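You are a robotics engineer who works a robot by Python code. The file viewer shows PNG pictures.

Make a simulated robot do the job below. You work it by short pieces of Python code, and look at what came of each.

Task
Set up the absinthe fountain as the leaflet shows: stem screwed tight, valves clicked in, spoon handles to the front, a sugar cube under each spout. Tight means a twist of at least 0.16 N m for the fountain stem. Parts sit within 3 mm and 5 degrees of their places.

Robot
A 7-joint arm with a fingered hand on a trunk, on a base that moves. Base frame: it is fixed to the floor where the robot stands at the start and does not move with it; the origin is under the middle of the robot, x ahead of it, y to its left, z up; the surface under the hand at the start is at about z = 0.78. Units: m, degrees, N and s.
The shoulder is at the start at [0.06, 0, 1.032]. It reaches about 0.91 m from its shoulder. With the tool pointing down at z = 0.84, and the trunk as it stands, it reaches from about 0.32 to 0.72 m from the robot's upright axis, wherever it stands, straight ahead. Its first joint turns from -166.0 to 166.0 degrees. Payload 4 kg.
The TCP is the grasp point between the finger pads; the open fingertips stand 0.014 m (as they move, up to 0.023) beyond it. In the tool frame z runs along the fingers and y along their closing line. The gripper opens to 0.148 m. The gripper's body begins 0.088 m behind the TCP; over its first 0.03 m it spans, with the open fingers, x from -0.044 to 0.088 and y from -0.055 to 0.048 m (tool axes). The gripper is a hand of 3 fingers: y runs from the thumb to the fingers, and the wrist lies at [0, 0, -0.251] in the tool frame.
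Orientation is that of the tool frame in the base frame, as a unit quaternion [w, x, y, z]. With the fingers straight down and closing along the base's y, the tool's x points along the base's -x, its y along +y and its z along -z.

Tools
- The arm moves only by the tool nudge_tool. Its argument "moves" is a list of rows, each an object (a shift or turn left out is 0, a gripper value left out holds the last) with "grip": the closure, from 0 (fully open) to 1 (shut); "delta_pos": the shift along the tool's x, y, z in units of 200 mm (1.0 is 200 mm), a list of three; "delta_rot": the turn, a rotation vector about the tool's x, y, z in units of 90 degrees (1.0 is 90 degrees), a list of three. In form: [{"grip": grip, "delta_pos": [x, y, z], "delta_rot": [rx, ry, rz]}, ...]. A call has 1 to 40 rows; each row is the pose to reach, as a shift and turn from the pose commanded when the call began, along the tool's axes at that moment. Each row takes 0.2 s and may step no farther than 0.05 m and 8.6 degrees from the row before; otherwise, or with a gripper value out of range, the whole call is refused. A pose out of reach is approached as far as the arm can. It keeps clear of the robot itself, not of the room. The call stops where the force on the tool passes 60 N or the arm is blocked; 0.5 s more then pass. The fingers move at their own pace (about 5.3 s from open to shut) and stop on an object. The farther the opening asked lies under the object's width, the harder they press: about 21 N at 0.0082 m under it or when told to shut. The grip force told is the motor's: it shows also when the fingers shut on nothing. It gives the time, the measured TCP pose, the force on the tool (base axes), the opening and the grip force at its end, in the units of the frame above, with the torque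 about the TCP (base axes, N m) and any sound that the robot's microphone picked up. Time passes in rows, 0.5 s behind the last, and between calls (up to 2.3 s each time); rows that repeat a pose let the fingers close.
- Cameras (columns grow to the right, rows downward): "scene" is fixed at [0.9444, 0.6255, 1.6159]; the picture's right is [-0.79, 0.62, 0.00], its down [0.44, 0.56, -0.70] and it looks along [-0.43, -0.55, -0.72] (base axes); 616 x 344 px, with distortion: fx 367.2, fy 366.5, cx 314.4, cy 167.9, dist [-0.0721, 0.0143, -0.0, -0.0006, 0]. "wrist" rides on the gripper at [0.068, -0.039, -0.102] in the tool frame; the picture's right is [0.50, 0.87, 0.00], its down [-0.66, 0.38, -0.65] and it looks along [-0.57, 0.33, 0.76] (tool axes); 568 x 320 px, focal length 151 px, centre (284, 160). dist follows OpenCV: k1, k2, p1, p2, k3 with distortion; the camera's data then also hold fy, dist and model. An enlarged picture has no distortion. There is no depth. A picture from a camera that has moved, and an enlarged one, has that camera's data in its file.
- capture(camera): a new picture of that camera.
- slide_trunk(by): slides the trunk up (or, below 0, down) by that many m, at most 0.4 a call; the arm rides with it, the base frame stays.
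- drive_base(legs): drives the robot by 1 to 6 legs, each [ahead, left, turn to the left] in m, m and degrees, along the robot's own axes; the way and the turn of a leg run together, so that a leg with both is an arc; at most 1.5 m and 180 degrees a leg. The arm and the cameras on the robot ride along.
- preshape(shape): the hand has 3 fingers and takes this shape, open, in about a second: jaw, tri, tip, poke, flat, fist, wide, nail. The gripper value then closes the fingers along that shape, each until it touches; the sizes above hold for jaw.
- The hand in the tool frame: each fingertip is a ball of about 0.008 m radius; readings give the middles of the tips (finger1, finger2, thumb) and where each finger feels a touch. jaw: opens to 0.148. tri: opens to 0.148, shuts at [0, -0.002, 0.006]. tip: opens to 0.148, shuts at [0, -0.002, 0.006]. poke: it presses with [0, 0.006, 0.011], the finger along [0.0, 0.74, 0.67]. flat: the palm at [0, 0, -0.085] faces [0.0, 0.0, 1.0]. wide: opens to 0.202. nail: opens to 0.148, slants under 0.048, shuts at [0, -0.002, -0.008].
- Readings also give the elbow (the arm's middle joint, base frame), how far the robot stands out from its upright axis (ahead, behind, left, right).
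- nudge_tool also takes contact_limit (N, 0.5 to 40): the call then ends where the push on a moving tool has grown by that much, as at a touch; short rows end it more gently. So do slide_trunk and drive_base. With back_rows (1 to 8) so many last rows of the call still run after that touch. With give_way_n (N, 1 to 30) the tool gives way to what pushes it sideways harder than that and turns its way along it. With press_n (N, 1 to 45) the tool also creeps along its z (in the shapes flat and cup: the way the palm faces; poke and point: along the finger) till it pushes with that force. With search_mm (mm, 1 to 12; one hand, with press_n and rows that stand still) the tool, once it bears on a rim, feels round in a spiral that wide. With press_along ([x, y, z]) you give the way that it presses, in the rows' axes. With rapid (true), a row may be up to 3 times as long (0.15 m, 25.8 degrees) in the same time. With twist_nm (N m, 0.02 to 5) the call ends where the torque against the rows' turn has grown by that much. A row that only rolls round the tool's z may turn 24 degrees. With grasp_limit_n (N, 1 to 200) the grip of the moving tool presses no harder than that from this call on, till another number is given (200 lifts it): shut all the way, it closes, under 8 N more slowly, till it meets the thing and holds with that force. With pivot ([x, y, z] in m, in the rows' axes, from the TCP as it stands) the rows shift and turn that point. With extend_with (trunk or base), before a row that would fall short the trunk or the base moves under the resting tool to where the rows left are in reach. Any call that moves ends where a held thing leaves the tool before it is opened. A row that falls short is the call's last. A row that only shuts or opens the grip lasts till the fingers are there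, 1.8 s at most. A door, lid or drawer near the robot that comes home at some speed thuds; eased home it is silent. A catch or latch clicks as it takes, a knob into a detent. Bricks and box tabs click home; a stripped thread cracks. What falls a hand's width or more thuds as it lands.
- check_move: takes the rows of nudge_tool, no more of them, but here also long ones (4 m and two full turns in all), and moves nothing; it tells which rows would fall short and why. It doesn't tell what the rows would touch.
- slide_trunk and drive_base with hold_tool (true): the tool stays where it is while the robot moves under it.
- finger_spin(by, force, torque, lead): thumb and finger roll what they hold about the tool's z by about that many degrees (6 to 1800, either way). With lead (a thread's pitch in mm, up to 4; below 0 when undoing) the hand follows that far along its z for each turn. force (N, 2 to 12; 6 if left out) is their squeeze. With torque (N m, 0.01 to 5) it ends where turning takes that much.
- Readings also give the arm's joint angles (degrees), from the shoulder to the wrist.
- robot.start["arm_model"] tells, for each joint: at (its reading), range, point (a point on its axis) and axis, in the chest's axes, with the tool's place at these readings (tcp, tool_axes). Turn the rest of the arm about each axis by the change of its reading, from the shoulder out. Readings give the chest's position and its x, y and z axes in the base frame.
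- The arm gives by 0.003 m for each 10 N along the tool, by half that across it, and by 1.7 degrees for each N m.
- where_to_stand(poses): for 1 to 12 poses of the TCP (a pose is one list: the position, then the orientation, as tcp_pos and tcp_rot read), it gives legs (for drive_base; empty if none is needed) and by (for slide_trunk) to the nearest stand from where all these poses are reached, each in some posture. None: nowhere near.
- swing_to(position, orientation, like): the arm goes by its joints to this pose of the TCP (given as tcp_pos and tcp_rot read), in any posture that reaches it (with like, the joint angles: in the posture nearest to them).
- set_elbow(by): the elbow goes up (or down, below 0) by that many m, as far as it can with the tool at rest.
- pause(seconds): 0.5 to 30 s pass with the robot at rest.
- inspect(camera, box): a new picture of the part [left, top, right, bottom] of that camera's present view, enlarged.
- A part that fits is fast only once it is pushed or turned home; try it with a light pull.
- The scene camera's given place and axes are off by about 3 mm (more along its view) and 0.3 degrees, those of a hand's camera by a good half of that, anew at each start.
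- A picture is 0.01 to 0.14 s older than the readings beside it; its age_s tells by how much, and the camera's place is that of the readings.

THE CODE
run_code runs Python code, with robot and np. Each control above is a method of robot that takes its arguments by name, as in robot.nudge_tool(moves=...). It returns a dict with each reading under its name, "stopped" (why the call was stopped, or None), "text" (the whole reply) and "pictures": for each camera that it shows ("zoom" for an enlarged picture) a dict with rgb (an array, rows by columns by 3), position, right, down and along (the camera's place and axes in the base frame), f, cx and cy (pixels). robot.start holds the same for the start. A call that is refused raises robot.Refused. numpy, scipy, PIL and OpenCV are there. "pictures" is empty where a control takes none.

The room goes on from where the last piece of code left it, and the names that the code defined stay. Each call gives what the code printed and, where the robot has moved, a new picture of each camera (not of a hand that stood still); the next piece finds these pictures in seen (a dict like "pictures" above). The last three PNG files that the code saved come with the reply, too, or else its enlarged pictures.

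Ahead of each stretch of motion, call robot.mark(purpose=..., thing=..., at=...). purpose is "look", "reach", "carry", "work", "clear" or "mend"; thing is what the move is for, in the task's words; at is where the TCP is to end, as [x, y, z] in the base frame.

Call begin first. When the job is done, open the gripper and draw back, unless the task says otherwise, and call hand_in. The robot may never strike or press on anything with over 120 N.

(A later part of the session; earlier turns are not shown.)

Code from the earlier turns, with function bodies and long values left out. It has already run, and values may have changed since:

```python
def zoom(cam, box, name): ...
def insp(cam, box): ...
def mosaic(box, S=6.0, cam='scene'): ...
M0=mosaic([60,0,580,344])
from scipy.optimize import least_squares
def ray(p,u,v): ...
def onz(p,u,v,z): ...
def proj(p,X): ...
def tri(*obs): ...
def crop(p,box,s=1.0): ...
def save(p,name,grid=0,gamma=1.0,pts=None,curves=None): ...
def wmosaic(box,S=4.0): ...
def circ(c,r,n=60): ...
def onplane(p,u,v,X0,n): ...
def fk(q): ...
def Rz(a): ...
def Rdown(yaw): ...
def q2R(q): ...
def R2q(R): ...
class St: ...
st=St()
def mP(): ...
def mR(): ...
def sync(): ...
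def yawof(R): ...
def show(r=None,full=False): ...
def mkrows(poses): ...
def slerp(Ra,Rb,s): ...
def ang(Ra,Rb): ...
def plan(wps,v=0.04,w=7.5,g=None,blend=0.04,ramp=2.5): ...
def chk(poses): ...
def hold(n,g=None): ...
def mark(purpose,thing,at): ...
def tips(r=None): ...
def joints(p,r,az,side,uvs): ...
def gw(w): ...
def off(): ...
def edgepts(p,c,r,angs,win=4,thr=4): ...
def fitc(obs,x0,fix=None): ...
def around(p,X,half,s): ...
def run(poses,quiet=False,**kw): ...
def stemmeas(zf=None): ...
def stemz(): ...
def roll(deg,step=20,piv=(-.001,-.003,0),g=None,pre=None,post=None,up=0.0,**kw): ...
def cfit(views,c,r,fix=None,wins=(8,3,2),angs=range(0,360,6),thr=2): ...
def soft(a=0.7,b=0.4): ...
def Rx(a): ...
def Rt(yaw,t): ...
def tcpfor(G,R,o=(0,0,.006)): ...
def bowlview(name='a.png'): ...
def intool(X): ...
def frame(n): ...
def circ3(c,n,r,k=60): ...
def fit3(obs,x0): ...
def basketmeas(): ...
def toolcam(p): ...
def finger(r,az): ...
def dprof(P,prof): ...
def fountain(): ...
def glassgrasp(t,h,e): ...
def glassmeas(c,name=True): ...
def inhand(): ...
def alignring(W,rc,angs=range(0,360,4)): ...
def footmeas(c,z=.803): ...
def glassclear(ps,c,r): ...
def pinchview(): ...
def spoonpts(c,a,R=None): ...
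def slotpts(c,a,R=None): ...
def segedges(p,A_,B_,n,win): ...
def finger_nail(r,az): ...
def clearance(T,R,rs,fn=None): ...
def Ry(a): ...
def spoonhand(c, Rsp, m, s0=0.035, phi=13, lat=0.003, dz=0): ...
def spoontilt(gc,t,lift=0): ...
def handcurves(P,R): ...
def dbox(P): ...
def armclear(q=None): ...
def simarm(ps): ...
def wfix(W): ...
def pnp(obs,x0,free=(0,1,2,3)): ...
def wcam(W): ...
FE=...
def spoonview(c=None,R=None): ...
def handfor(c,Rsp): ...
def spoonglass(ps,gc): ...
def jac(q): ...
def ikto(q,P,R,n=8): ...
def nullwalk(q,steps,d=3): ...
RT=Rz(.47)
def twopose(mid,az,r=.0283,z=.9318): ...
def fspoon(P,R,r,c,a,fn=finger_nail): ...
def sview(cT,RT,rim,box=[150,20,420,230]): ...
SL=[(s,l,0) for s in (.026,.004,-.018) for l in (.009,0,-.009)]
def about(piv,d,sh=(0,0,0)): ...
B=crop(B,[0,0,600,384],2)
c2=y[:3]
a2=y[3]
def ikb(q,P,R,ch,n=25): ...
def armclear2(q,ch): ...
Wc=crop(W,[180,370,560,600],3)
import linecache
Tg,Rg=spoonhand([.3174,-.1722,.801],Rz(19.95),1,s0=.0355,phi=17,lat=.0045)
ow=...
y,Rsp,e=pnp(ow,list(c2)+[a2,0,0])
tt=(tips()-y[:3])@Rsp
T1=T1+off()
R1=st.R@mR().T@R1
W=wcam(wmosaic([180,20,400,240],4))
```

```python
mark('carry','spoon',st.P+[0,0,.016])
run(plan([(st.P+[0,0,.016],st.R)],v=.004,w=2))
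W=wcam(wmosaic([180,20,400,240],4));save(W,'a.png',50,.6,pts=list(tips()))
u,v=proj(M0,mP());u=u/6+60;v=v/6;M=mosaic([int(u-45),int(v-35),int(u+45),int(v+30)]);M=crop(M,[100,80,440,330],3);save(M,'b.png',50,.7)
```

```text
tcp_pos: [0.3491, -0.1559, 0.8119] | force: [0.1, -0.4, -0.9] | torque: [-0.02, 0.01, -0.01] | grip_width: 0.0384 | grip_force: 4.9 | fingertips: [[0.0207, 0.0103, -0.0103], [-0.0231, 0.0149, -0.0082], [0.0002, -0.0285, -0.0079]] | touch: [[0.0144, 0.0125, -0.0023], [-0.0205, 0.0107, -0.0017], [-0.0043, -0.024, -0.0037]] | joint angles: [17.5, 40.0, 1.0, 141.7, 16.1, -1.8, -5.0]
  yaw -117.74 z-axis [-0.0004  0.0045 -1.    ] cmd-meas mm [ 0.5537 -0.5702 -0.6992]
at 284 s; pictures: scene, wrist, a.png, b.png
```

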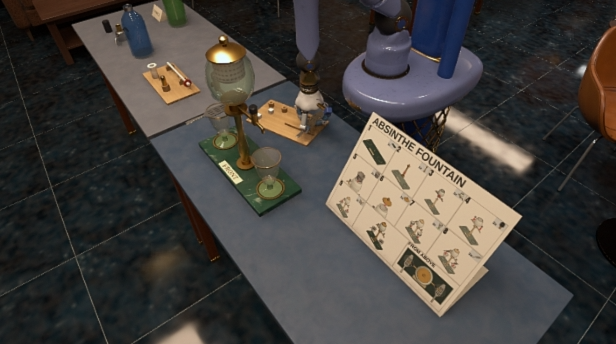

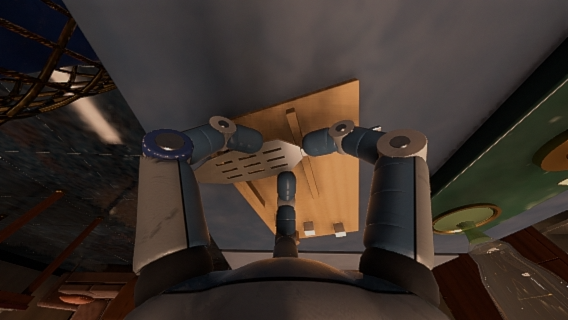

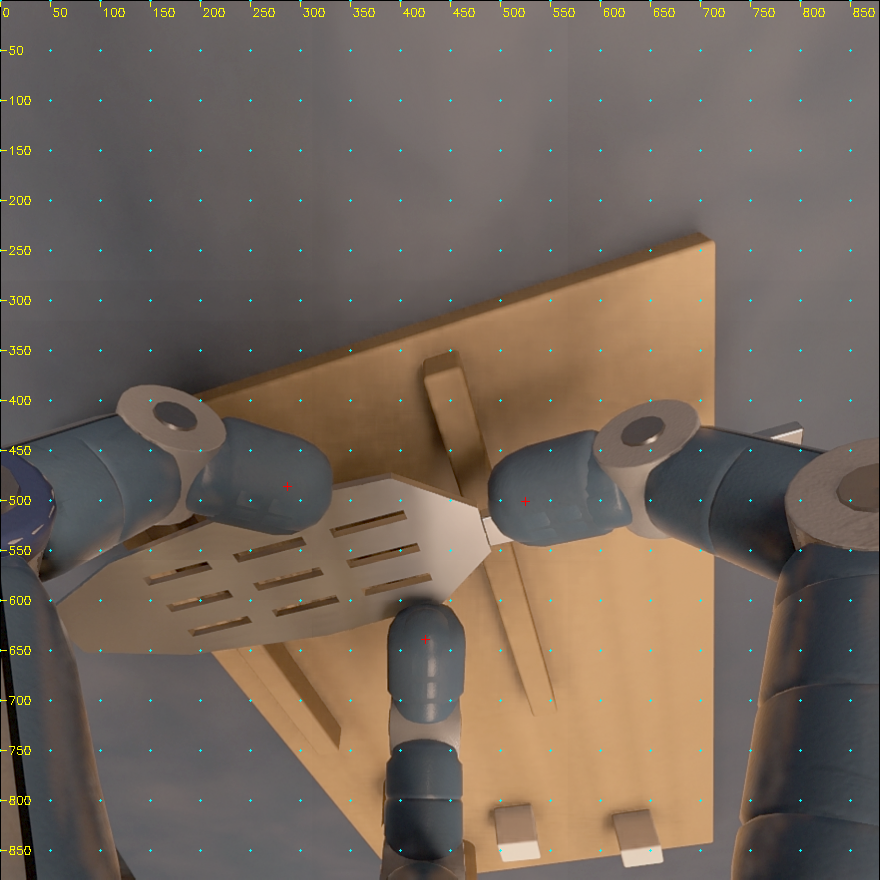

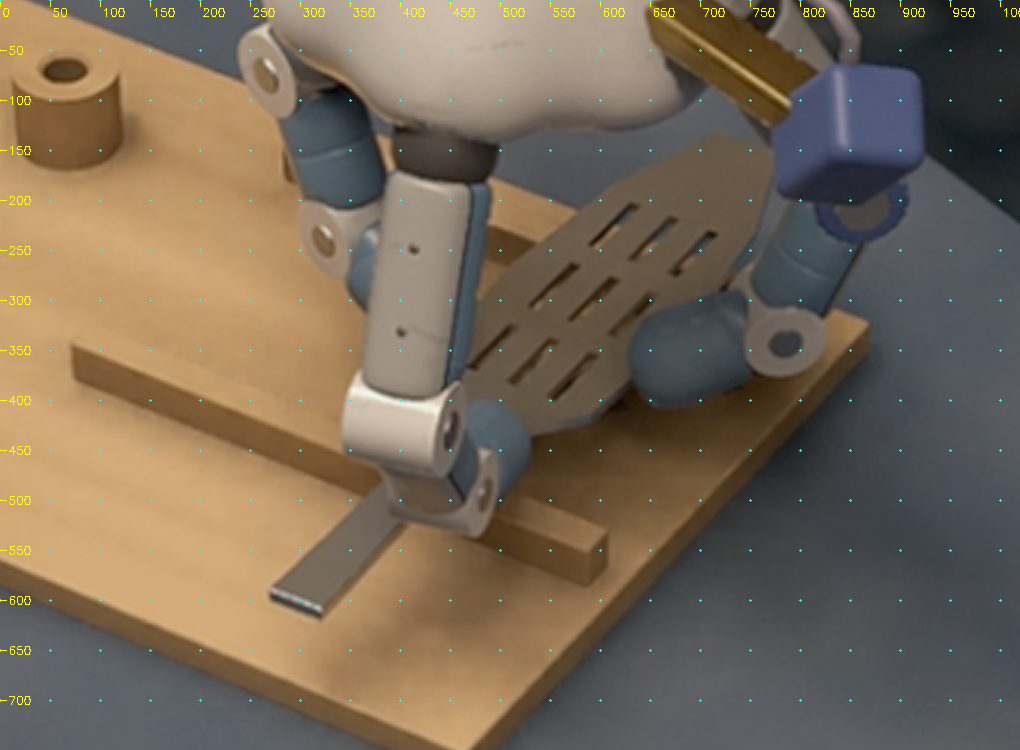

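```python
ow=[(W,X,uv) for X,uv in zip(SL,[(369,523),(383,555),(397,584),(270,549),(288,578),(306,606),(178,573),(200,601),(220,626)])]+[(W,FE[k],uv) for k,uv in dict(rootL=(482,518),rootR=(490,545),shL=(392,477),endL=(802,429)).items()]
om=[(M,X,uv) for X,uv in zip(SL,[(574,377),(533,361),(493,347),(635,312),(594,299),(555,285),(694,252),(654,238),(615,224)])]+[(M,FE[k],uv) for k,uv in dict(endL=(321,607),endR=(269,590)).items()]
for o in (ow,ow+om):
    y,Rs,e=pnp(o,list(c2+[0,0,.016])+[a2,0,0],range(6));print(y,e)
hc=mR().T@(y[:3]-mP());hR=mR().T@Rs;print(hc,hR,(np.array(st.r['fingertips'])-hc)@hR)
gL=np.array([.6096,-.0084,.80])
T2,R2=handfor(*spoontilt(gL,14,.008));print(T2,yawof(R2))
Rl=Rz(.47)@hR.T;Rm=Rz(.47)@Ry(9)@hR.T
ps=plan([(st.P+[.005,.005,.05],st.R),([.47,-.005,.955],slerp(st.R,Rl,.7)),([.54,.078,.96],Rl),([.638,.082,.952],Rm),(T2+[0,0,.0012],R2)],v=.02,w=3,blend=[.025,.04,.04,.03],ramp=3)
def leafclear(P,R):
    pts=np.vstack([P+finger_nail(.03,az)[0]@R.T for az in (30,150,270)]+[P+R@[.074,-.043,-.102]]);rad=np.r_[np.full(len(pts)-1,.0115),.02]
    L=np.array([[.51+(.363-.51)*s,y_,.78+.27*s] for s in np.linspace(0,1,30) for y_ in np.linspace(.125,.3,20)])
    return round((np.linalg.norm(pts[:,None]-L[None],axis=2)-rad[:,None]).min()*1000)
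for (P,R,g),q in zip(ps,simarm(ps)):
    print(np.round(P,4),clearance(P,R,[.023,.028,.028],finger_nail),spoonglass([(P,R,g)],gL),armclear(q),leafclear(P,R))
print(q);chk(ps)
```

```text
[ 0.3173 -0.1704  0.8162 19.9935 -0.1213  0.9134] [-0.1 -0.1  0.2 -0.1  0.1  0.  -0.1 -0.1  0.1  0.1 -0.  -0.1 -0.1 -0.1 -0.1 -0.2 -0.   0.  -0.1 -0.1  0.1  0.5  0.1  0.4 -0.1 -0.3]
[ 0.3176 -0.1705  0.8159 19.4807  0.8908  2.3359] [ 0.4 -0.1  0.5 -0.3  0.4 -0.4  0.3 -0.1  0.5 -0.1  0.2 -0.3  0.1  0.   0.1 -0.1  0.1 -0.1  0.2 -0.3  0.3  0.1  0.6  0.5 -1.2 -0.3 -0.2 -0.4  0.1
 -0.1  0.2 -0.2 -0.1  0.1  0.2 -0.2  0.2 -0.2  0.1 -0.2  0.3 -0.2  0.3 -0.1  0.5 -0.2  0.2 -0.9]
[-0.0276 -0.0211 -0.004 ] [[ 0.7338  0.6792 -0.0125]
 [ 0.6792 -0.733   0.0381]
 [ 0.0167 -0.0364 -0.9992]] [[ 0.0567  0.01    0.0068]
 [ 0.0277 -0.0232  0.0055]
 [ 0.0153  0.0244  0.0032]]
[ 0.644  -0.005   0.9384] -136.4715214646228
[ 0.35   -0.1561  0.8145] [156.7 183.3 235.8 260.8] (np.float64(205.8), np.float64(194.4)) 152.6 190
[ 0.351  -0.1552  0.8244] [154.  182.4 235.3 259.8] (np.float64(202.3), np.float64(191.2)) 152.9 188
[ 0.3527 -0.1534  0.8407] [149.9 180.9 229.  256.1] (np.float64(196.8), np.float64(185.2)) 151.7 183
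[ 0.3579 -0.1472  0.8586] [143.7 176.6 218.3 246.6] (np.float64(186.0), np.float64(174.9)) 145.8 173
[ 0.3672 -0.1355  0.8713] [134.7 169.9 205.5 235.5] (np.float64(170.1), np.float64(160.2)) 136.7 158
[ 0.3781 -0.1217  0.8803] [125.7 163.1 192.8 224.4] (np.float64(152.6), np.float64(144.1)) 127.7 142
[ 0.3891 -0.1078  0.8892] [118.  153.2 181.1 213.1] (np.float64(135.3), np.float64(128.6)) 120.0 126
[ 0.4    -0.0939  0.8981] [111.9 144.7 169.5 202.6] (np.float64(117.8), np.float64(114.0)) 113.9 113
[ 0.4109 -0.08    0.907 ] [107.1 137.8 157.8 193.3] (np.float64(100.8), np.float64(100.8)) 109.0 101
[ 0.4219 -0.0661  0.9158] [103.4 129.1 147.3 185.5] (np.float64(84.6), np.float64(89.3)) 105.4 93
[ 0.4328 -0.0523  0.9247] [ 99.  115.8 137.9 179. ] (np.float64(69.5), np.float64(80.1)) 103.3 87
[ 0.4437 -0.0384  0.9336] [ 95.2 101.9 130.  174.1] (np.float64(56.1), np.float64(71.8)) 103.4 86
[ 0.4548 -0.0244  0.9422] [ 93.1  88.3 123.9 167.1] (np.float64(44.7), np.float64(64.2)) 105.1 88
[ 0.4664 -0.0099  0.9489] [ 89.3  76.8 120.  157.4] (np.float64(35.7), np.float64(57.7)) 108.1 84
[0.4786 0.0049 0.9537] [ 82.2  68.2 118.1 148.5] (np.float64(30.8), np.float64(53.4)) 112.1 74
[0.4911 0.02   0.9564] [ 73.7  63.7 109.  141.2] (np.float64(29.4), np.float64(51.1)) 116.9 67
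[0.5038 0.0351 0.9574] [ 67.3  63.9 102.  136. ] (np.float64(30.1), np.float64(50.9)) 123.1 64
[0.5166 0.0501 0.9583] [ 63.9  68.6  91.7 133.2] (np.float64(33.1), np.float64(53.6)) 130.7 65
[0.5313 0.0633 0.9588] [ 60.7  74.7  80.  130.3] (np.float64(37.9), np.float64(56.2)) 136.8 72
[0.5485 0.073  0.9586] [ 56.   80.   66.  125.2] (np.float64(43.4), np.float64(51.8)) 137.4 85
[0.5675 0.0784 0.9577] [ 50.2  83.9  50.1 118.2] (np.float64(46.7), np.float64(43.5)) 134.1 101
[0.5871 0.0799 0.9562] [ 44.9  87.4  33.7 110.5] (np.float64(41.1), np.float64(36.2)) 130.8 119
[0.6068 0.0807 0.9545] [ 43.9  93.6  21.7 105.6] (np.float64(37.9), np.float64(32.0)) 130.7 136
[0.626  0.0776 0.9525] [ 44.4 100.3  16.5 101. ] (np.float64(34.9), np.float64(28.9)) 131.4 153
[0.6381 0.063  0.9494] [36.9 97.3 13.1 87.8] (np.float64(25.6), np.float64(22.5)) 120.5 165
[0.6407 0.0437 0.9465] [24.1 87.2 12.1 69.9] (np.float64(18.0), np.float64(18.4)) 103.0 170
[0.642  0.0241 0.9438] [13.8 78.9 18.8 52.4] (np.float64(13.7), np.float64(17.7)) 85.7 176
[0.6432 0.0079 0.9415] [ 8.3 74.7 17.8 38.5] (np.float64(10.8), np.float64(14.1)) 71.5 183
[ 0.6438 -0.0018  0.9401] [ 6.4 73.6 19.  30.5] (np.float64(9.5), np.float64(12.3)) 63.0 187
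[ 0.644  -0.005   0.9396] [ 6.  73.5 19.8 28. ] (np.float64(9.3), np.float64(11.7)) 60.3 189
[-16.9883  61.0149 -20.3258  56.1609  16.8988  78.6727  45.8001]
30 rows: every row is in reach
fingertips at the last pose, as now bent (base frame): [[0.668, 0.002, 0.945], [0.64, -0.031, 0.95], [0.627, 0.016, 0.952]]
at 284 s; pictures: scene, wrist
```

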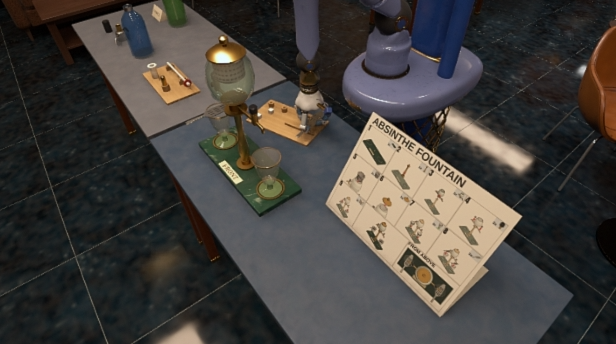

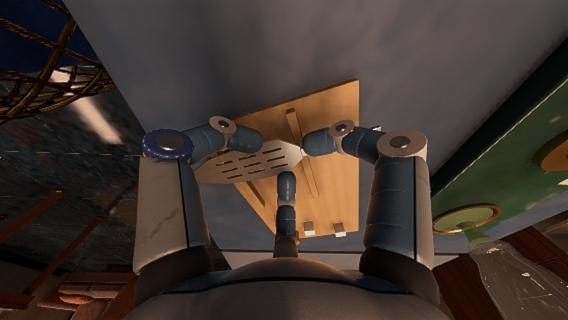

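```python
y,Rs,e=pnp(ow*4+om,list(c2+[0,0,.016])+[a2,0,0],range(6));print(y)
hc=mR().T@(y[:3]-mP());hR=mR().T@Rs
T2,R2=handfor(*spoontilt(gL,14,.008));Rl=Rz(.47)@hR.T;Rm=Rz(.47)@Ry(11)@hR.T
ps=plan([(st.P+[.005,.005,.05],st.R),([.47,-.005,.955],slerp(st.R,Rl,.7)),([.54,.078,.96],Rl),([.638,.084,.952],Rm),([.641,.05,.947],slerp(Rm,R2,.7))],v=.02,w=3,blend=[.025,.04,.04,.03],ramp=3)
mark('carry','spoon',T2)
r=run(ps)
if not r['stopped'] and len(r.get('touch') or [])==3:
    run(plan([(T2+[0,0,.0012],R2)],v=.012,w=3),contact_limit=4)
rimL=[circ([.6097,-.0083,.9305],.0407),circ([.6097,-.0083,.9305],.037)]
c_=mP()+mR()@hc;R_=mR()@hR;print(c_,spoontilt(gL,14,.008)[0])
W,M=sview(c_,R_,rimL,[170,40,400,230])
```

```text
[ 0.3175 -0.1704  0.8161 19.6631  0.4886  1.7198]
tcp_pos: [0.6405, 0.0498, 0.9481] | force: [0.7, 0.5, -1.0] | torque: [0.02, -0.02, -0.03] | grip_width: 0.0359 | grip_force: 4.9 | fingertips: [[0.0201, 0.0098, -0.0107], [-0.0231, 0.0151, -0.0062], [0.001, -0.026, -0.0081]] | touch: [[0.0126, 0.0103, -0.0019], [-0.0206, 0.0114, -0.0007], [-0.0043, -0.0227, -0.0014]] | joint angles: [-20.6, 60.7, -18.0, 54.3, 16.6, 79.5, 51.5]
  yaw -136.68 z-axis [-0.2127 -0.0246 -0.9768] cmd-meas mm [ 0.5  0.2 -1.1]
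tcp_pos: [0.6431, -0.0039, 0.939] | force: [0.2, 0.1, 0.1] | torque: [-0.02, 0.01, -0.02] | grip_width: 0.0359 | grip_force: 5.6 | fingertips: [[0.0201, 0.0098, -0.0107], [-0.0231, 0.0151, -0.0062], [0.001, -0.026, -0.0081]] | touch: [[0.0128, 0.0109, -0.0024], [-0.0198, 0.0117, -0.0008], [-0.0041, -0.0233, -0.0025]] | joint angles: [-15.9, 60.6, -18.3, 56.3, 15.8, 78.4, 46.4]
  yaw -136.63 z-axis [-0.2262 -0.0279 -0.9737] cmd-meas mm [ 0.8926 -1.3039  0.232 ]
[ 0.6103 -0.0071  0.9511] [ 0.6113 -0.0084  0.9503]
at 293 s; pictures: scene, wrist, b.png, a.png
```

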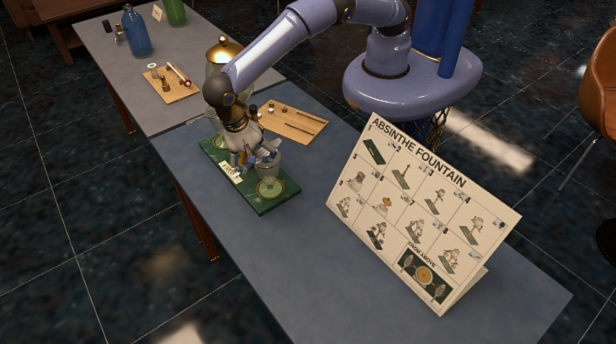

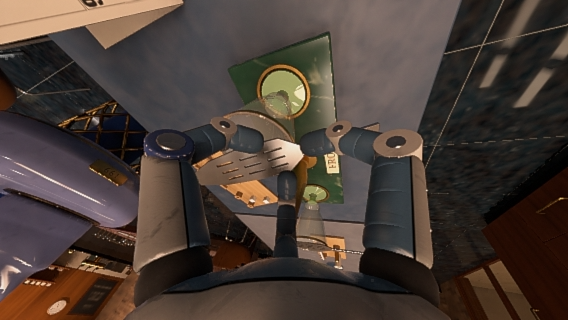

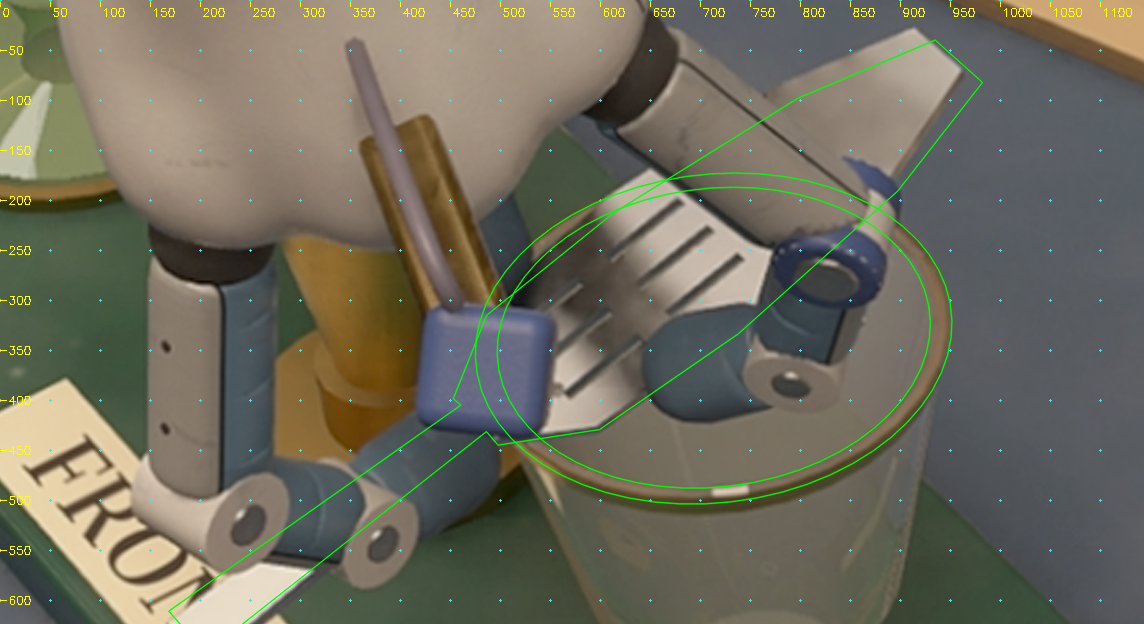

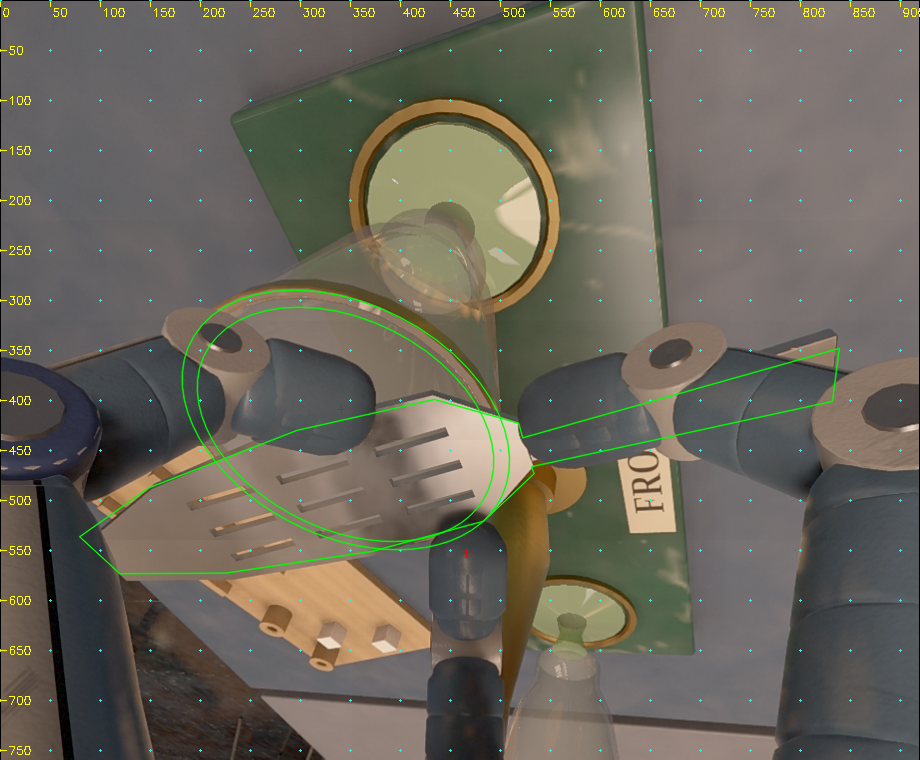

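```python
ow=[(W,X,uv) for X,uv in zip(SL,[(412,440),(426,472),(439,502),(313,472),(331,501),(349,528),(222,499),(243,525),(262,549)])]+[(W,FE[k],uv) for k,uv in dict(shL=(434,395),endL=(837,336)).items()]
om=[(M,SL[i],uv) for i,uv in {0:(604,367),3:(705,284),4:(675,256),5:(646,229)}.items()]+[(M,FE[k],uv) for k,uv in dict(tipL=(963,68),tipR=(916,28)).items()]
for o in (ow,ow+om):
    y,Rs,e=pnp(o,list(c_)+[.5,14,0],range(6));print(y,e,'pivot',y[:3]+Rs@[.0407,0,-.002])
print((tips()-y[:3])@Rs)
print(fitc([(W,[(290,291),(350,296),(400,313),(450,346),(490,392)])],[.6097,-.008,.9305,.0404],{2:.9305,3:.0404}))
save(M,'b.png',50,.7,curves=[spoonpts(y[:3],0,Rs)]+slotpts(y[:3],0,Rs));save(crop(W,[60,250,880,620],1.5),'a.png',50,.6,curves=[spoonpts(y[:3],0,Rs)]+slotpts(y[:3],0,Rs))
```

```text
[ 0.6109 -0.0076  0.9514  1.6313 14.8835 -0.5317] [-0.2  0.3  0.1  0.3  0.4  0.1 -0.1 -0.4  0.2 -0.2  0.1 -0.2 -0.5 -0.4 -0.1 -0.   0.3  0.3  0.   0.4 -0.1 -0.2] pivot [ 0.6497 -0.0065  0.939 ]
[ 0.6111 -0.0079  0.9518  2.0418 15.0979  0.2862] [-0.1  0.8  0.3  0.7  0.6  0.4  0.   0.2  0.4  0.3  0.3  0.2 -0.3  0.4  0.1  0.6  0.6  0.9  0.1  0.9  0.  -0.5  0.5  0.8  0.6  1.   0.5  1.   0.2
  0.9  1.1  0.   0.8 -0.1] pivot [ 0.6498 -0.0065  0.9393]
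[[ 0.0556  0.009   0.0073]
 [ 0.0267 -0.0235  0.0026]
 [ 0.0177  0.0233  0.003 ]]
(array([ 0.611 , -0.0083,  0.9305,  0.0404]), 0.00019)
at 293 s; pictures: b.png, a.png
```

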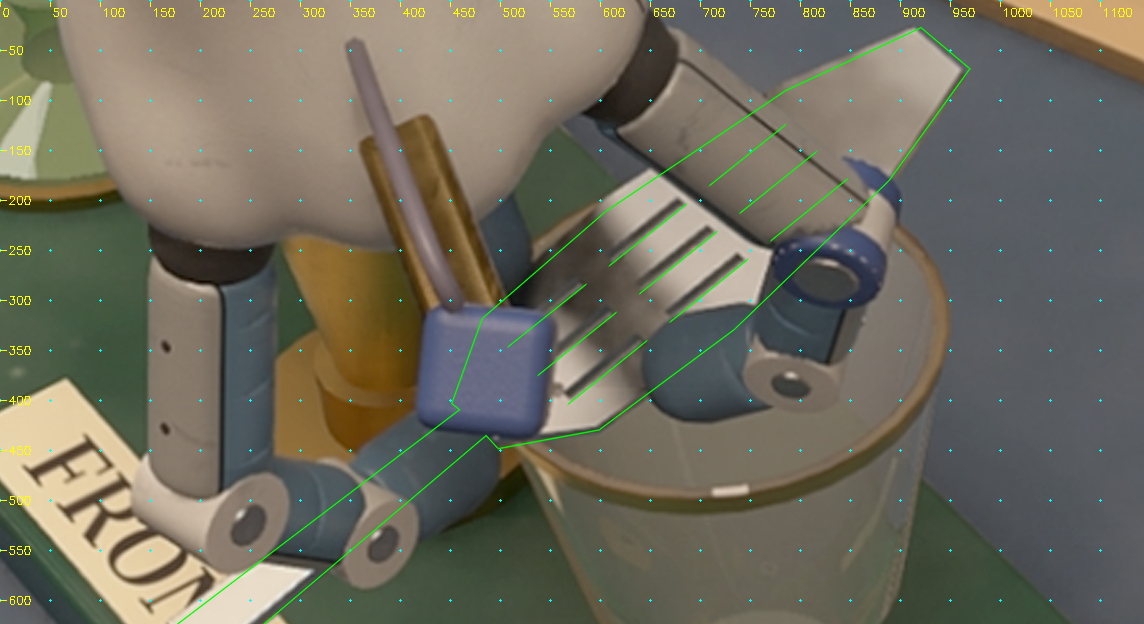

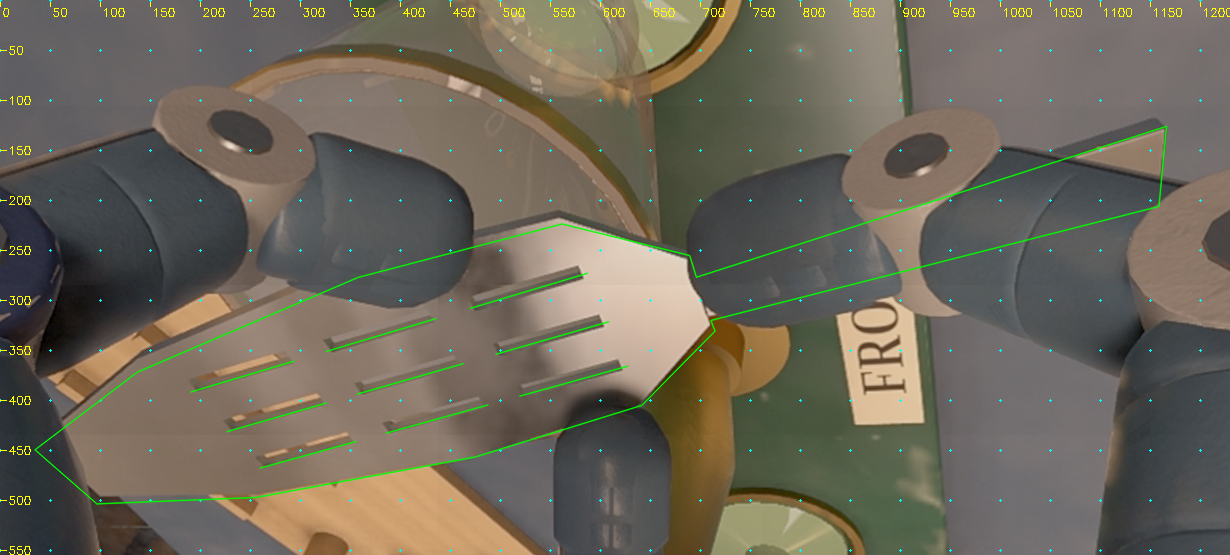

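```python
y,Rs,e=pnp(ow*4+om,list(c_)+[.5,14,0],range(6));print(y)
hc=mR().T@(y[:3]-mP());hR=mR().T@Rs
gW=np.array([.6103,-.0080,.8])
T3,R3=handfor(*spoontilt(gW,13.8,.0008))
print(T3,clearance(T3,R3,[.022,.027,.028],finger_nail),spoonglass([(T3,R3,None)],gW))
print((np.array([[.0335*np.cos(a),.0335*np.sin(a),-.008] for a in np.radians([30,150,270])])-hc)@hR)
o_=off();print(o_)
mark('carry','spoon',T3)
run(plan([(T3+o_,R3@mR().T@st.R)],v=.002,w=1),contact_limit=1.5)
c_=mP()+mR()@hc;R_=mR()@hR;print(c_,c_+R_@[.0407,0,-.002])
W,M=sview(c_,R_,rimL,[170,40,400,230])
```

```text
[ 0.611  -0.0077  0.9516  1.7681 15.0421 -0.1748]
[ 0.6444 -0.0049  0.9311] [ 2.1 72.2 21.  27.1] (np.float64(1.5), np.float64(2.7))
[[ 0.0669  0.0096  0.0052]
 [ 0.0234 -0.0288  0.0044]
 [ 0.012   0.028   0.003 ]]
[ 0.0009 -0.0013  0.0002]
tcp_pos: [0.6465, -0.0061, 0.9328] | force: [-0.3, 0.1, -1.3] | torque: [0.02, 0.01, 0.0] | grip_width: 0.0359 | grip_force: 5.5 | fingertips: [[0.0201, 0.0098, -0.0107], [-0.0231, 0.0151, -0.0062], [0.001, -0.026, -0.0081]] | touch: [[0.0132, 0.0116, -0.0022], [-0.0203, 0.0124, -0.0008], [-0.0044, -0.0227, -0.002]] | joint angles: [-15.7, 60.7, -18.2, 57.5, 16.5, 76.3, 47.1]
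  yaw -138.02 z-axis [-0.2097 -0.0144 -0.9777] cmd-meas mm [-1.2046 -0.1314 -1.5108]
[ 0.6141 -0.0092  0.9448] [ 0.6531 -0.0088  0.933 ]
at 295 s; pictures: scene, wrist, b.png, a.png
```

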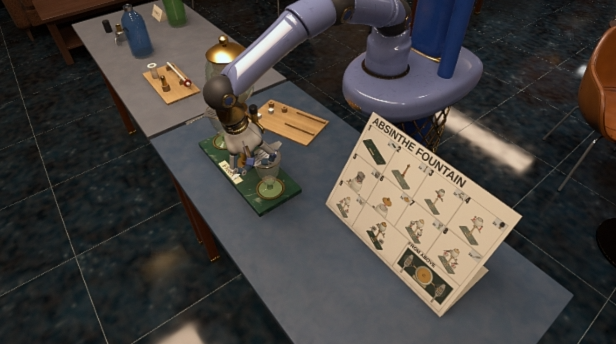

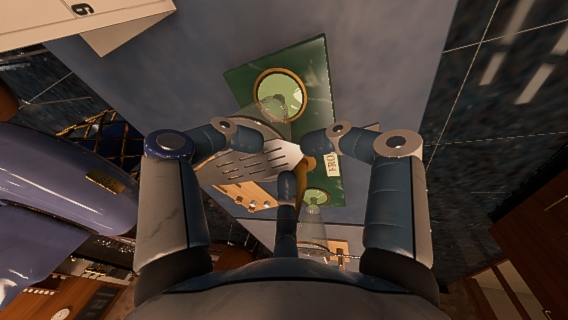

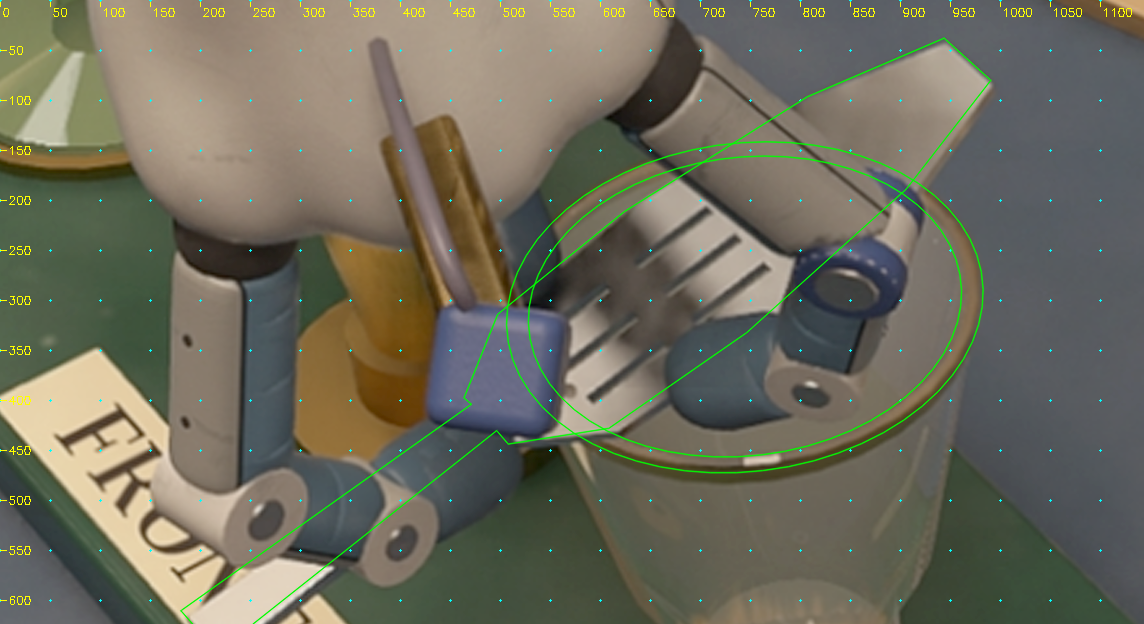

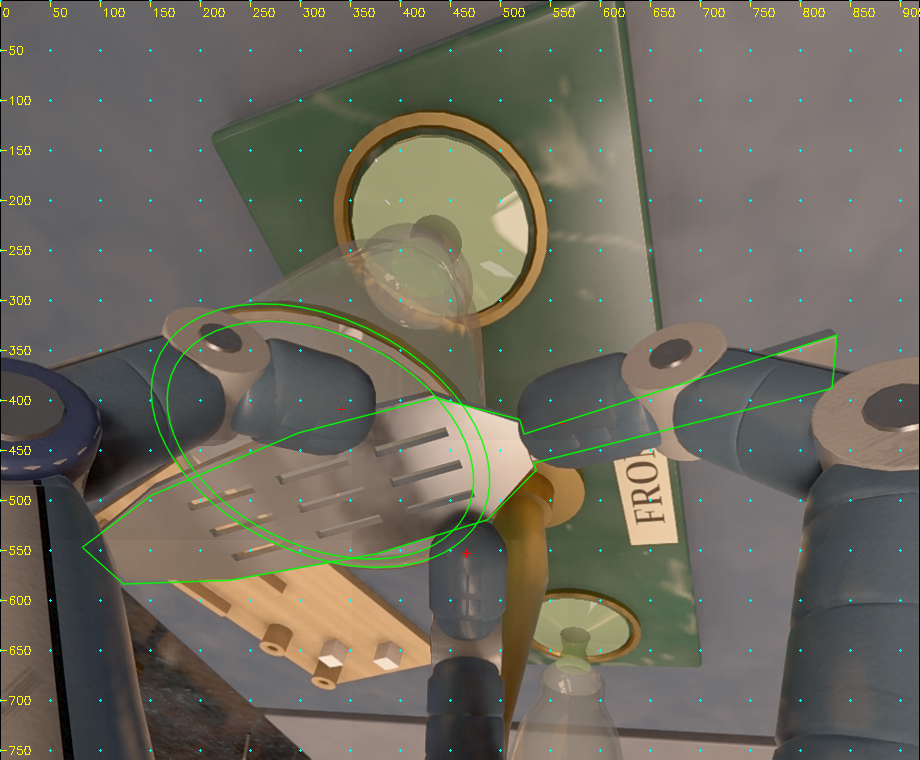

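```python
om=[(M,SL[i],uv) for i,uv in {0:(629,374),3:(732,293),4:(702,265),5:(673,238)}.items()]+[(M,FE[k],uv) for k,uv in dict(tipL=(991,82),tipR=(945,42)).items()]
rw=[(250,305),(310,307),(360,324),(410,354),(450,397)]
def res(d):
    Wq=dict(W);Wq['position']=W['position']+d
    o=[np.hypot(*(onz(Wq,u,v,.9305)[:2]-[.6097,-.0083]))-.0404 for u,v in rw]
    for p,X,uv in om: o+=list((proj(p,c_+d+R_@np.array(X))-uv)/p['f']*np.linalg.norm(c_-p['position']))
    return np.r_[np.array(o)*1000,d*300]
s_=least_squares(res,np.zeros(3),x_scale=.001);print(s_.x,np.round(s_.fun,1));print(c_+s_.x+R_@[.0407,0,-.002])
save(crop(W,[200,280,540,460],3.4),'a.png',50,.6,curves=rimL)
```

```text
[-0.0014 -0.0008 -0.002 ] [ 0.   0.6  0.4 -0.  -1.2 -0.7 -0.2 -0.6  0.3 -0.4  0.2 -0.4 -0.   0.7  0.1  0.6 -0.3 -0.4 -0.3 -0.6]
[ 0.6517 -0.0097  0.931 ]
at 295 s; pictures: a.png
```

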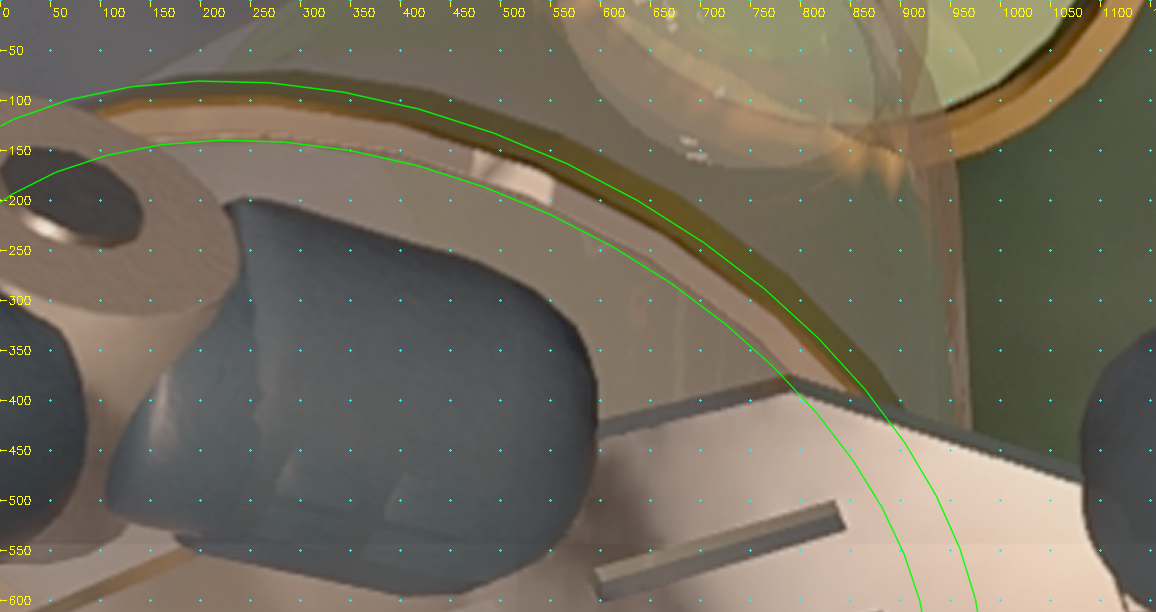

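```python
rw=[(200+(u+.5)/3.4-.5,280+(v+.5)/3.4-.5) for u,v in [(120,115),(220,106),(320,110),(410,126),(500,152),(620,205),(720,265),(790,325),(850,390)]]
s_=least_squares(res,np.zeros(3),x_scale=.001);print(s_.x,np.round(s_.fun,1));print(c_+s_.x+R_@[.0407,0,-.002])
```

```text
[-0.0004  0.0012 -0.0001] [-0.1 -0.2 -0.1 -0.   0.   0.   0.1 -0.2 -0.5 -0.7  0.  -0.5  0.5 -0.4  0.4 -0.4  0.1  0.9  0.1  0.8 -0.2 -0.1  0.4 -0. ]
[ 0.6527 -0.0077  0.9329]
at 295 s; pictures: none, as the robot has not moved
```

```python
T4=st.P+[-.0023,0,-.0013]
mark('carry','spoon',T4)
run(plan([(T4,st.R)],v=.002,w=1)+[(T4,st.R,gw(.042)),(T4,st.R,gw(.051))])
cL=np.array([.6097,-.0083,.9325])
def sviewL(box=[170,40,400,230]):
    W=wcam(wmosaic(box,4));u,v=proj(M0,cL+[.025,0,0]);u=u/6+60;v=v/6;M=mosaic([int(u-45),int(v-35),int(u+45),int(v+30)]);M=crop(M,[40,90,500,350],2.6)
    cv=rimL+[spoonpts(cL,0,RT)]
    save(M,'b.png',50,.7,curves=cv);save(W,'a.png',50,.6,curves=cv,pts=list(tips()));return W,M
W,M=sviewL();print((tips()-cL)@RT)
```

```text
tcp_pos: [0.6425, -0.0054, 0.9308] | force: [-0.6, 0.2, 1.1] | mean force: [-0.05, 0.15, -0.08] | torque: [-0.01, 0.03, 0.0] | grip_width: 0.0496 | grip_force: 0.1 | fingertips: [[0.0289, 0.0173, -0.0071], [-0.0301, 0.0151, -0.0062], [0.0001, -0.0342, -0.0062]] | touch: [-, [-0.0242, 0.0185, 0.0024], -] | joint angles: [-15.9, 60.3, -18.2, 58.5, 16.5, 75.6, 47.0]
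  yaw -138.02 z-axis [-0.2097 -0.0144 -0.9777] cmd-meas mm [ 0.4954 -0.8314 -0.8108]
[[ 0.0667  0.0089 -0.0018]
 [ 0.0219 -0.0285  0.0074]
 [ 0.012   0.0284  0.0088]]
at 297 s; pictures: scene, wrist, b.png, a.png
```

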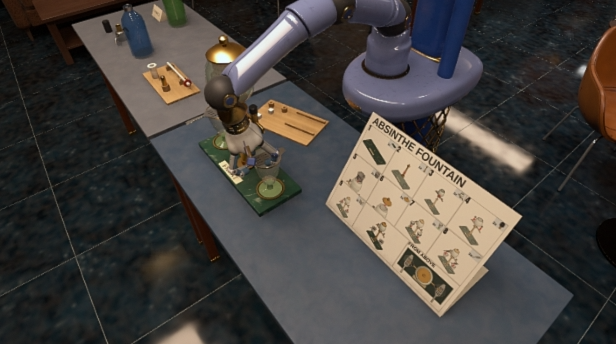

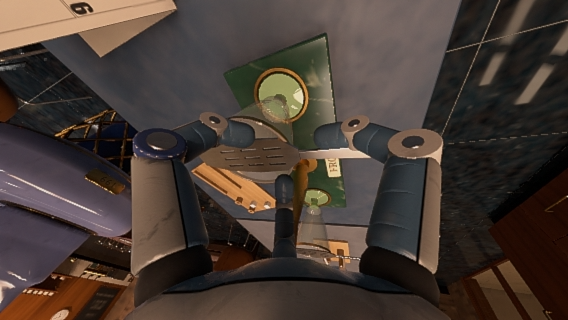

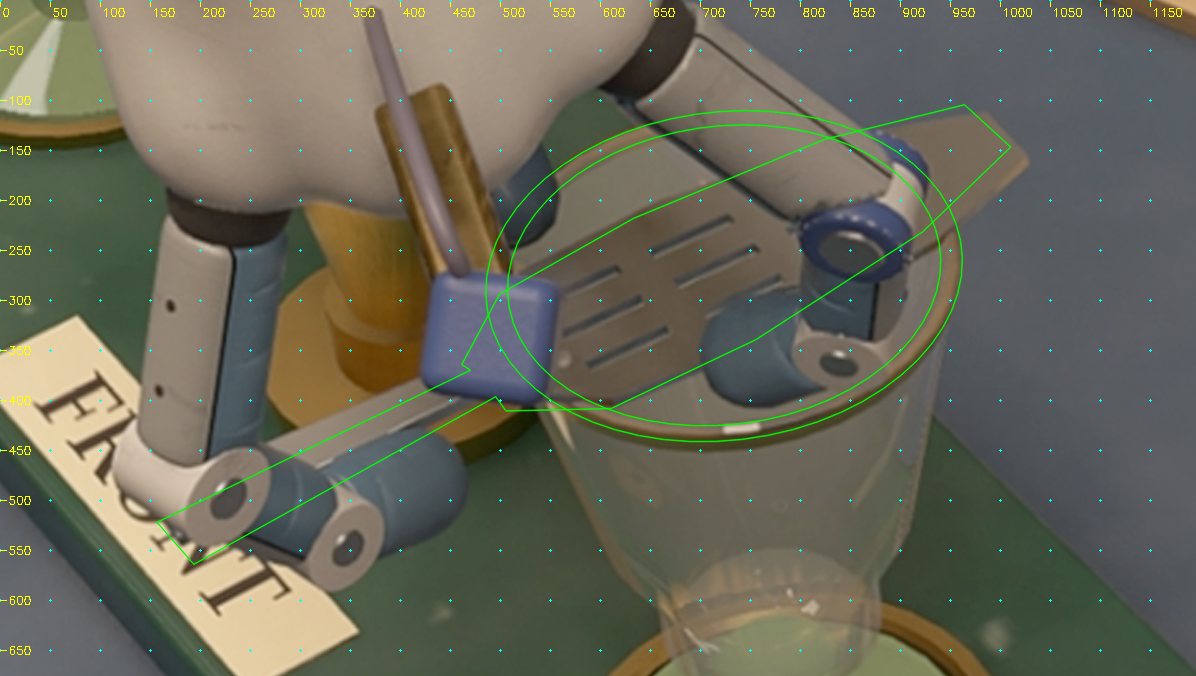

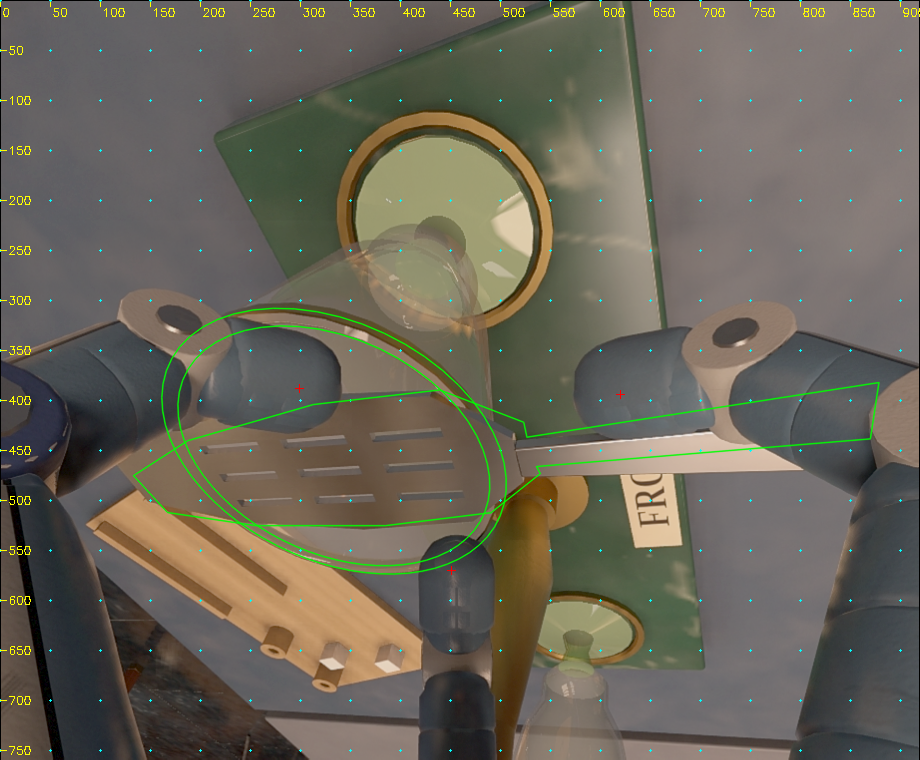

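```python
ow=[(W,X,uv) for X,uv in zip(SL,[(406,435),(420,467),(432,496),(316,442),(331,472),(345,499),(229,448),(248,476),(266,501)])]+[(W,FE[k],uv) for k,uv in dict(rootL=(517,450),rootR=(522,476)).items()]
om=[(M,SL[i],uv) for i,uv in {0:(628,348),1:(602,317),4:(718,265),5:(692,235)}.items()]+[(M,FE[k],uv) for k,uv in dict(tipL=(1029,158),tipR=(986,113)).items()]
for o in (ow,om,ow+om):
    y,Rs,e=pnp(o,list(cL)+[.5,0,0],(0,1,3));print(y,e)
print(pnp(ow,list(cL)+[.5,0,0],range(6))[0],pnp(ow+om,list(cL)+[.5,0,0],range(6))[0])
print((tips()-y[:3])@Rs)
print(cfit([(M,range(20,130,5))],[.6097,-.0083,.9305],.037,{2:.9305,3:.037}))
save(crop(M,[460,80,1060,460],2),'b.png',50,.7)
```

```text
[ 0.6063 -0.0076  0.9325 -3.9532  0.      0.    ] [ 0.4  0.  -0.1 -0.2 -0.2 -0.2 -0.2 -0.1 -0.1 -0.2  0.  -0.2  0.6 -0.1  0.5 -0.1  0.2  0.1 -0.6 -0.  -0.2  0.5]
[ 0.6073 -0.0081  0.9325 -3.5443  0.      0.    ] [-0.1  0.2 -0.1  0.2 -0.5  0.3 -0.5  0.3  0.5 -0.5  0.7 -0.5]
[ 0.6066 -0.0078  0.9325 -3.5711  0.      0.    ] [ 0.7 -0.1  0.3 -0.2  0.2 -0.3  0.1 -0.   0.3 -0.1  0.4 -0.1  1.1  0.1  0.9  0.   0.7  0.2 -0.2 -0.2  0.3  0.4  0.6 -0.   0.7  0.   0.2  0.1  0.3
  0.1  1.2 -0.7  1.5 -0.6]
[ 0.6068 -0.0069  0.9334 -3.9684  0.3206  0.7715] [ 0.6083 -0.0055  0.9351 -2.2379 -1.7045  0.072 ]
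[[ 0.069   0.0132 -0.0018]
 [ 0.0269 -0.0272  0.0074]
 [ 0.0131  0.0289  0.0088]]
(array([ 0.6096, -0.0075,  0.9305,  0.037 ]), 6e-05)
at 297 s; pictures: b.png
```

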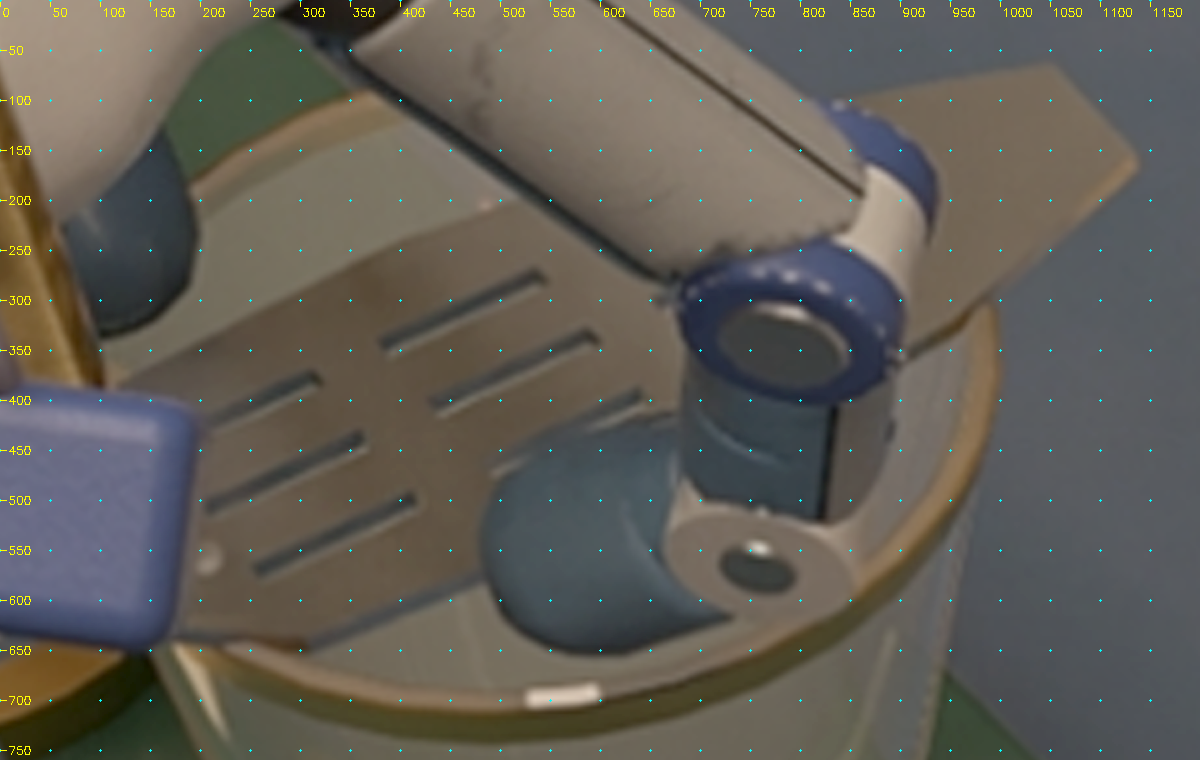

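```python
cS=np.array([.6070,-.0078,.9325]);aS=-3.8
Rq=Rdown(.47-120);Tq=cL+RT@[.079,.0043,0];Tq[2]=.9238
Ta=Tq+[0,-.003,0];Ra=Rdown(-2-120)
ps=plan([(st.P+[.001,.002,.003],st.R),(st.P+[.008,.003,.012],st.R),(Ta+[0,0,.018],Ra),(Ta,Ra)],v=.009,w=6,blend=[.002,.006,.006])
ps=[(P,R,gw(.051) if i<4 else gw(.036)) for i,(P,R,g) in enumerate(ps)]
for (P,R,g),q in zip(ps,simarm(ps)):
    r_=.008+(1-g)*.074;print(np.round(P,4),clearance(P,R,[r_]*3,finger_nail),fspoon(P,R,r_,cS,aS),spoonglass([(P,R,g)],gL)[1],armclear(q))
print(fspoon(Tq,Rq,.0173,cL,.47),fspoon(mP(),mR(),.0335,cS,aS))
```

```text
[ 0.6434 -0.0054  0.9313] [ 1.7 71.7 20.2 26.7] [1.4 5.1 6.4] 3.0 53.5
[ 0.6457 -0.004   0.9352] [ 4.5 74.  20.7 29.1] [ 3.2  7.2 10.4] 6.9 55.5
[ 0.651  -0.0035  0.9406] [10.4 78.9 23.6 32. ] [ 6.5 11.9 15.2] 12.1 57.3
[ 0.6587 -0.0039  0.942 ] [14.3 83.4 30.2 32.2] [ 9.3 15.4 15.5] 14.3 57.8
[ 0.6667 -0.0045  0.9419] [17.3 87.1 37.7 31.5] [10.2 14.8 12.6] 13.8 57.0
[ 0.6746 -0.0052  0.9419] [20.5 90.5 44.7 31.1] [11.7 14.5 13.3] 14.2 55.6
[ 0.6826 -0.0058  0.9418] [24.  93.7 51.4 31.1] [13.2 14.1 14.2] 15.7 53.3
[ 0.6885 -0.0063  0.9377] [26.8 95.8 56.4 32.4] [11.3 10.9 11.5] 13.5 49.9
[ 0.6887 -0.0064  0.9301] [26.6 95.5 56.9 34.2] [7.5 6.9 7.7] 7.1 47.9
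[ 0.6887 -0.0064  0.9254] [26.6 95.5 57.5 35.5] [6.7 6.  6.1] 3.2 46.9
[ 0.6887 -0.0064  0.9238] [26.6 95.5 57.8 35.9] [6.7 6.  5.3] 2.0 46.6
[-0.5  0.   0.5] [1.5 4.7 6. ]
at 297 s; pictures: none, as the robot has not moved
```

```python
Tq=cL+RT@[.082,.0043,0];Tq[2]=.9243
Ta=Tq+[0,-.003,0]
ps=plan([(st.P+[.001,.002,.003],st.R),(st.P+[.008,.003,.012],st.R),(Ta+[0,0,.018],Ra),(Ta+[0,-.0005,-.0003],Ra)],v=.009,w=6,blend=[.002,.006,.006])
ps=[(P,R,gw(.051) if i<4 else gw(.032)) for i,(P,R,g) in enumerate(ps)]
mark('mend','spoon',Ta)
run(ps,contact_limit=2.5)
W,M=sviewL();print((tips()-cL)@RT)
```

```text
tcp_pos: [0.6908, -0.0073, 0.9256] | force: [-0.1, 0.0, 0.3] | torque: [0.06, 0.0, -0.03] | grip_width: 0.0318 | grip_force: 0.0 | fingertips: [[0.0203, 0.0127, -0.0078], [-0.0203, 0.0118, -0.0083], [0.0004, -0.0242, -0.0084]] | joint angles: [-14.3, 58.7, -15.0, 61.0, 14.6, 61.7, 31.5]
  yaw -122.10 z-axis [ 0.0035  0.0019 -1.    ] cmd-meas mm [ 0.862   0.4725 -1.6   ]
[[ 0.1027  0.0106  0.001 ]
 [ 0.0801 -0.0231  0.0014]
 [ 0.0609  0.0137  0.0015]]
at 300 s; pictures: scene, wrist, b.png, a.png
```

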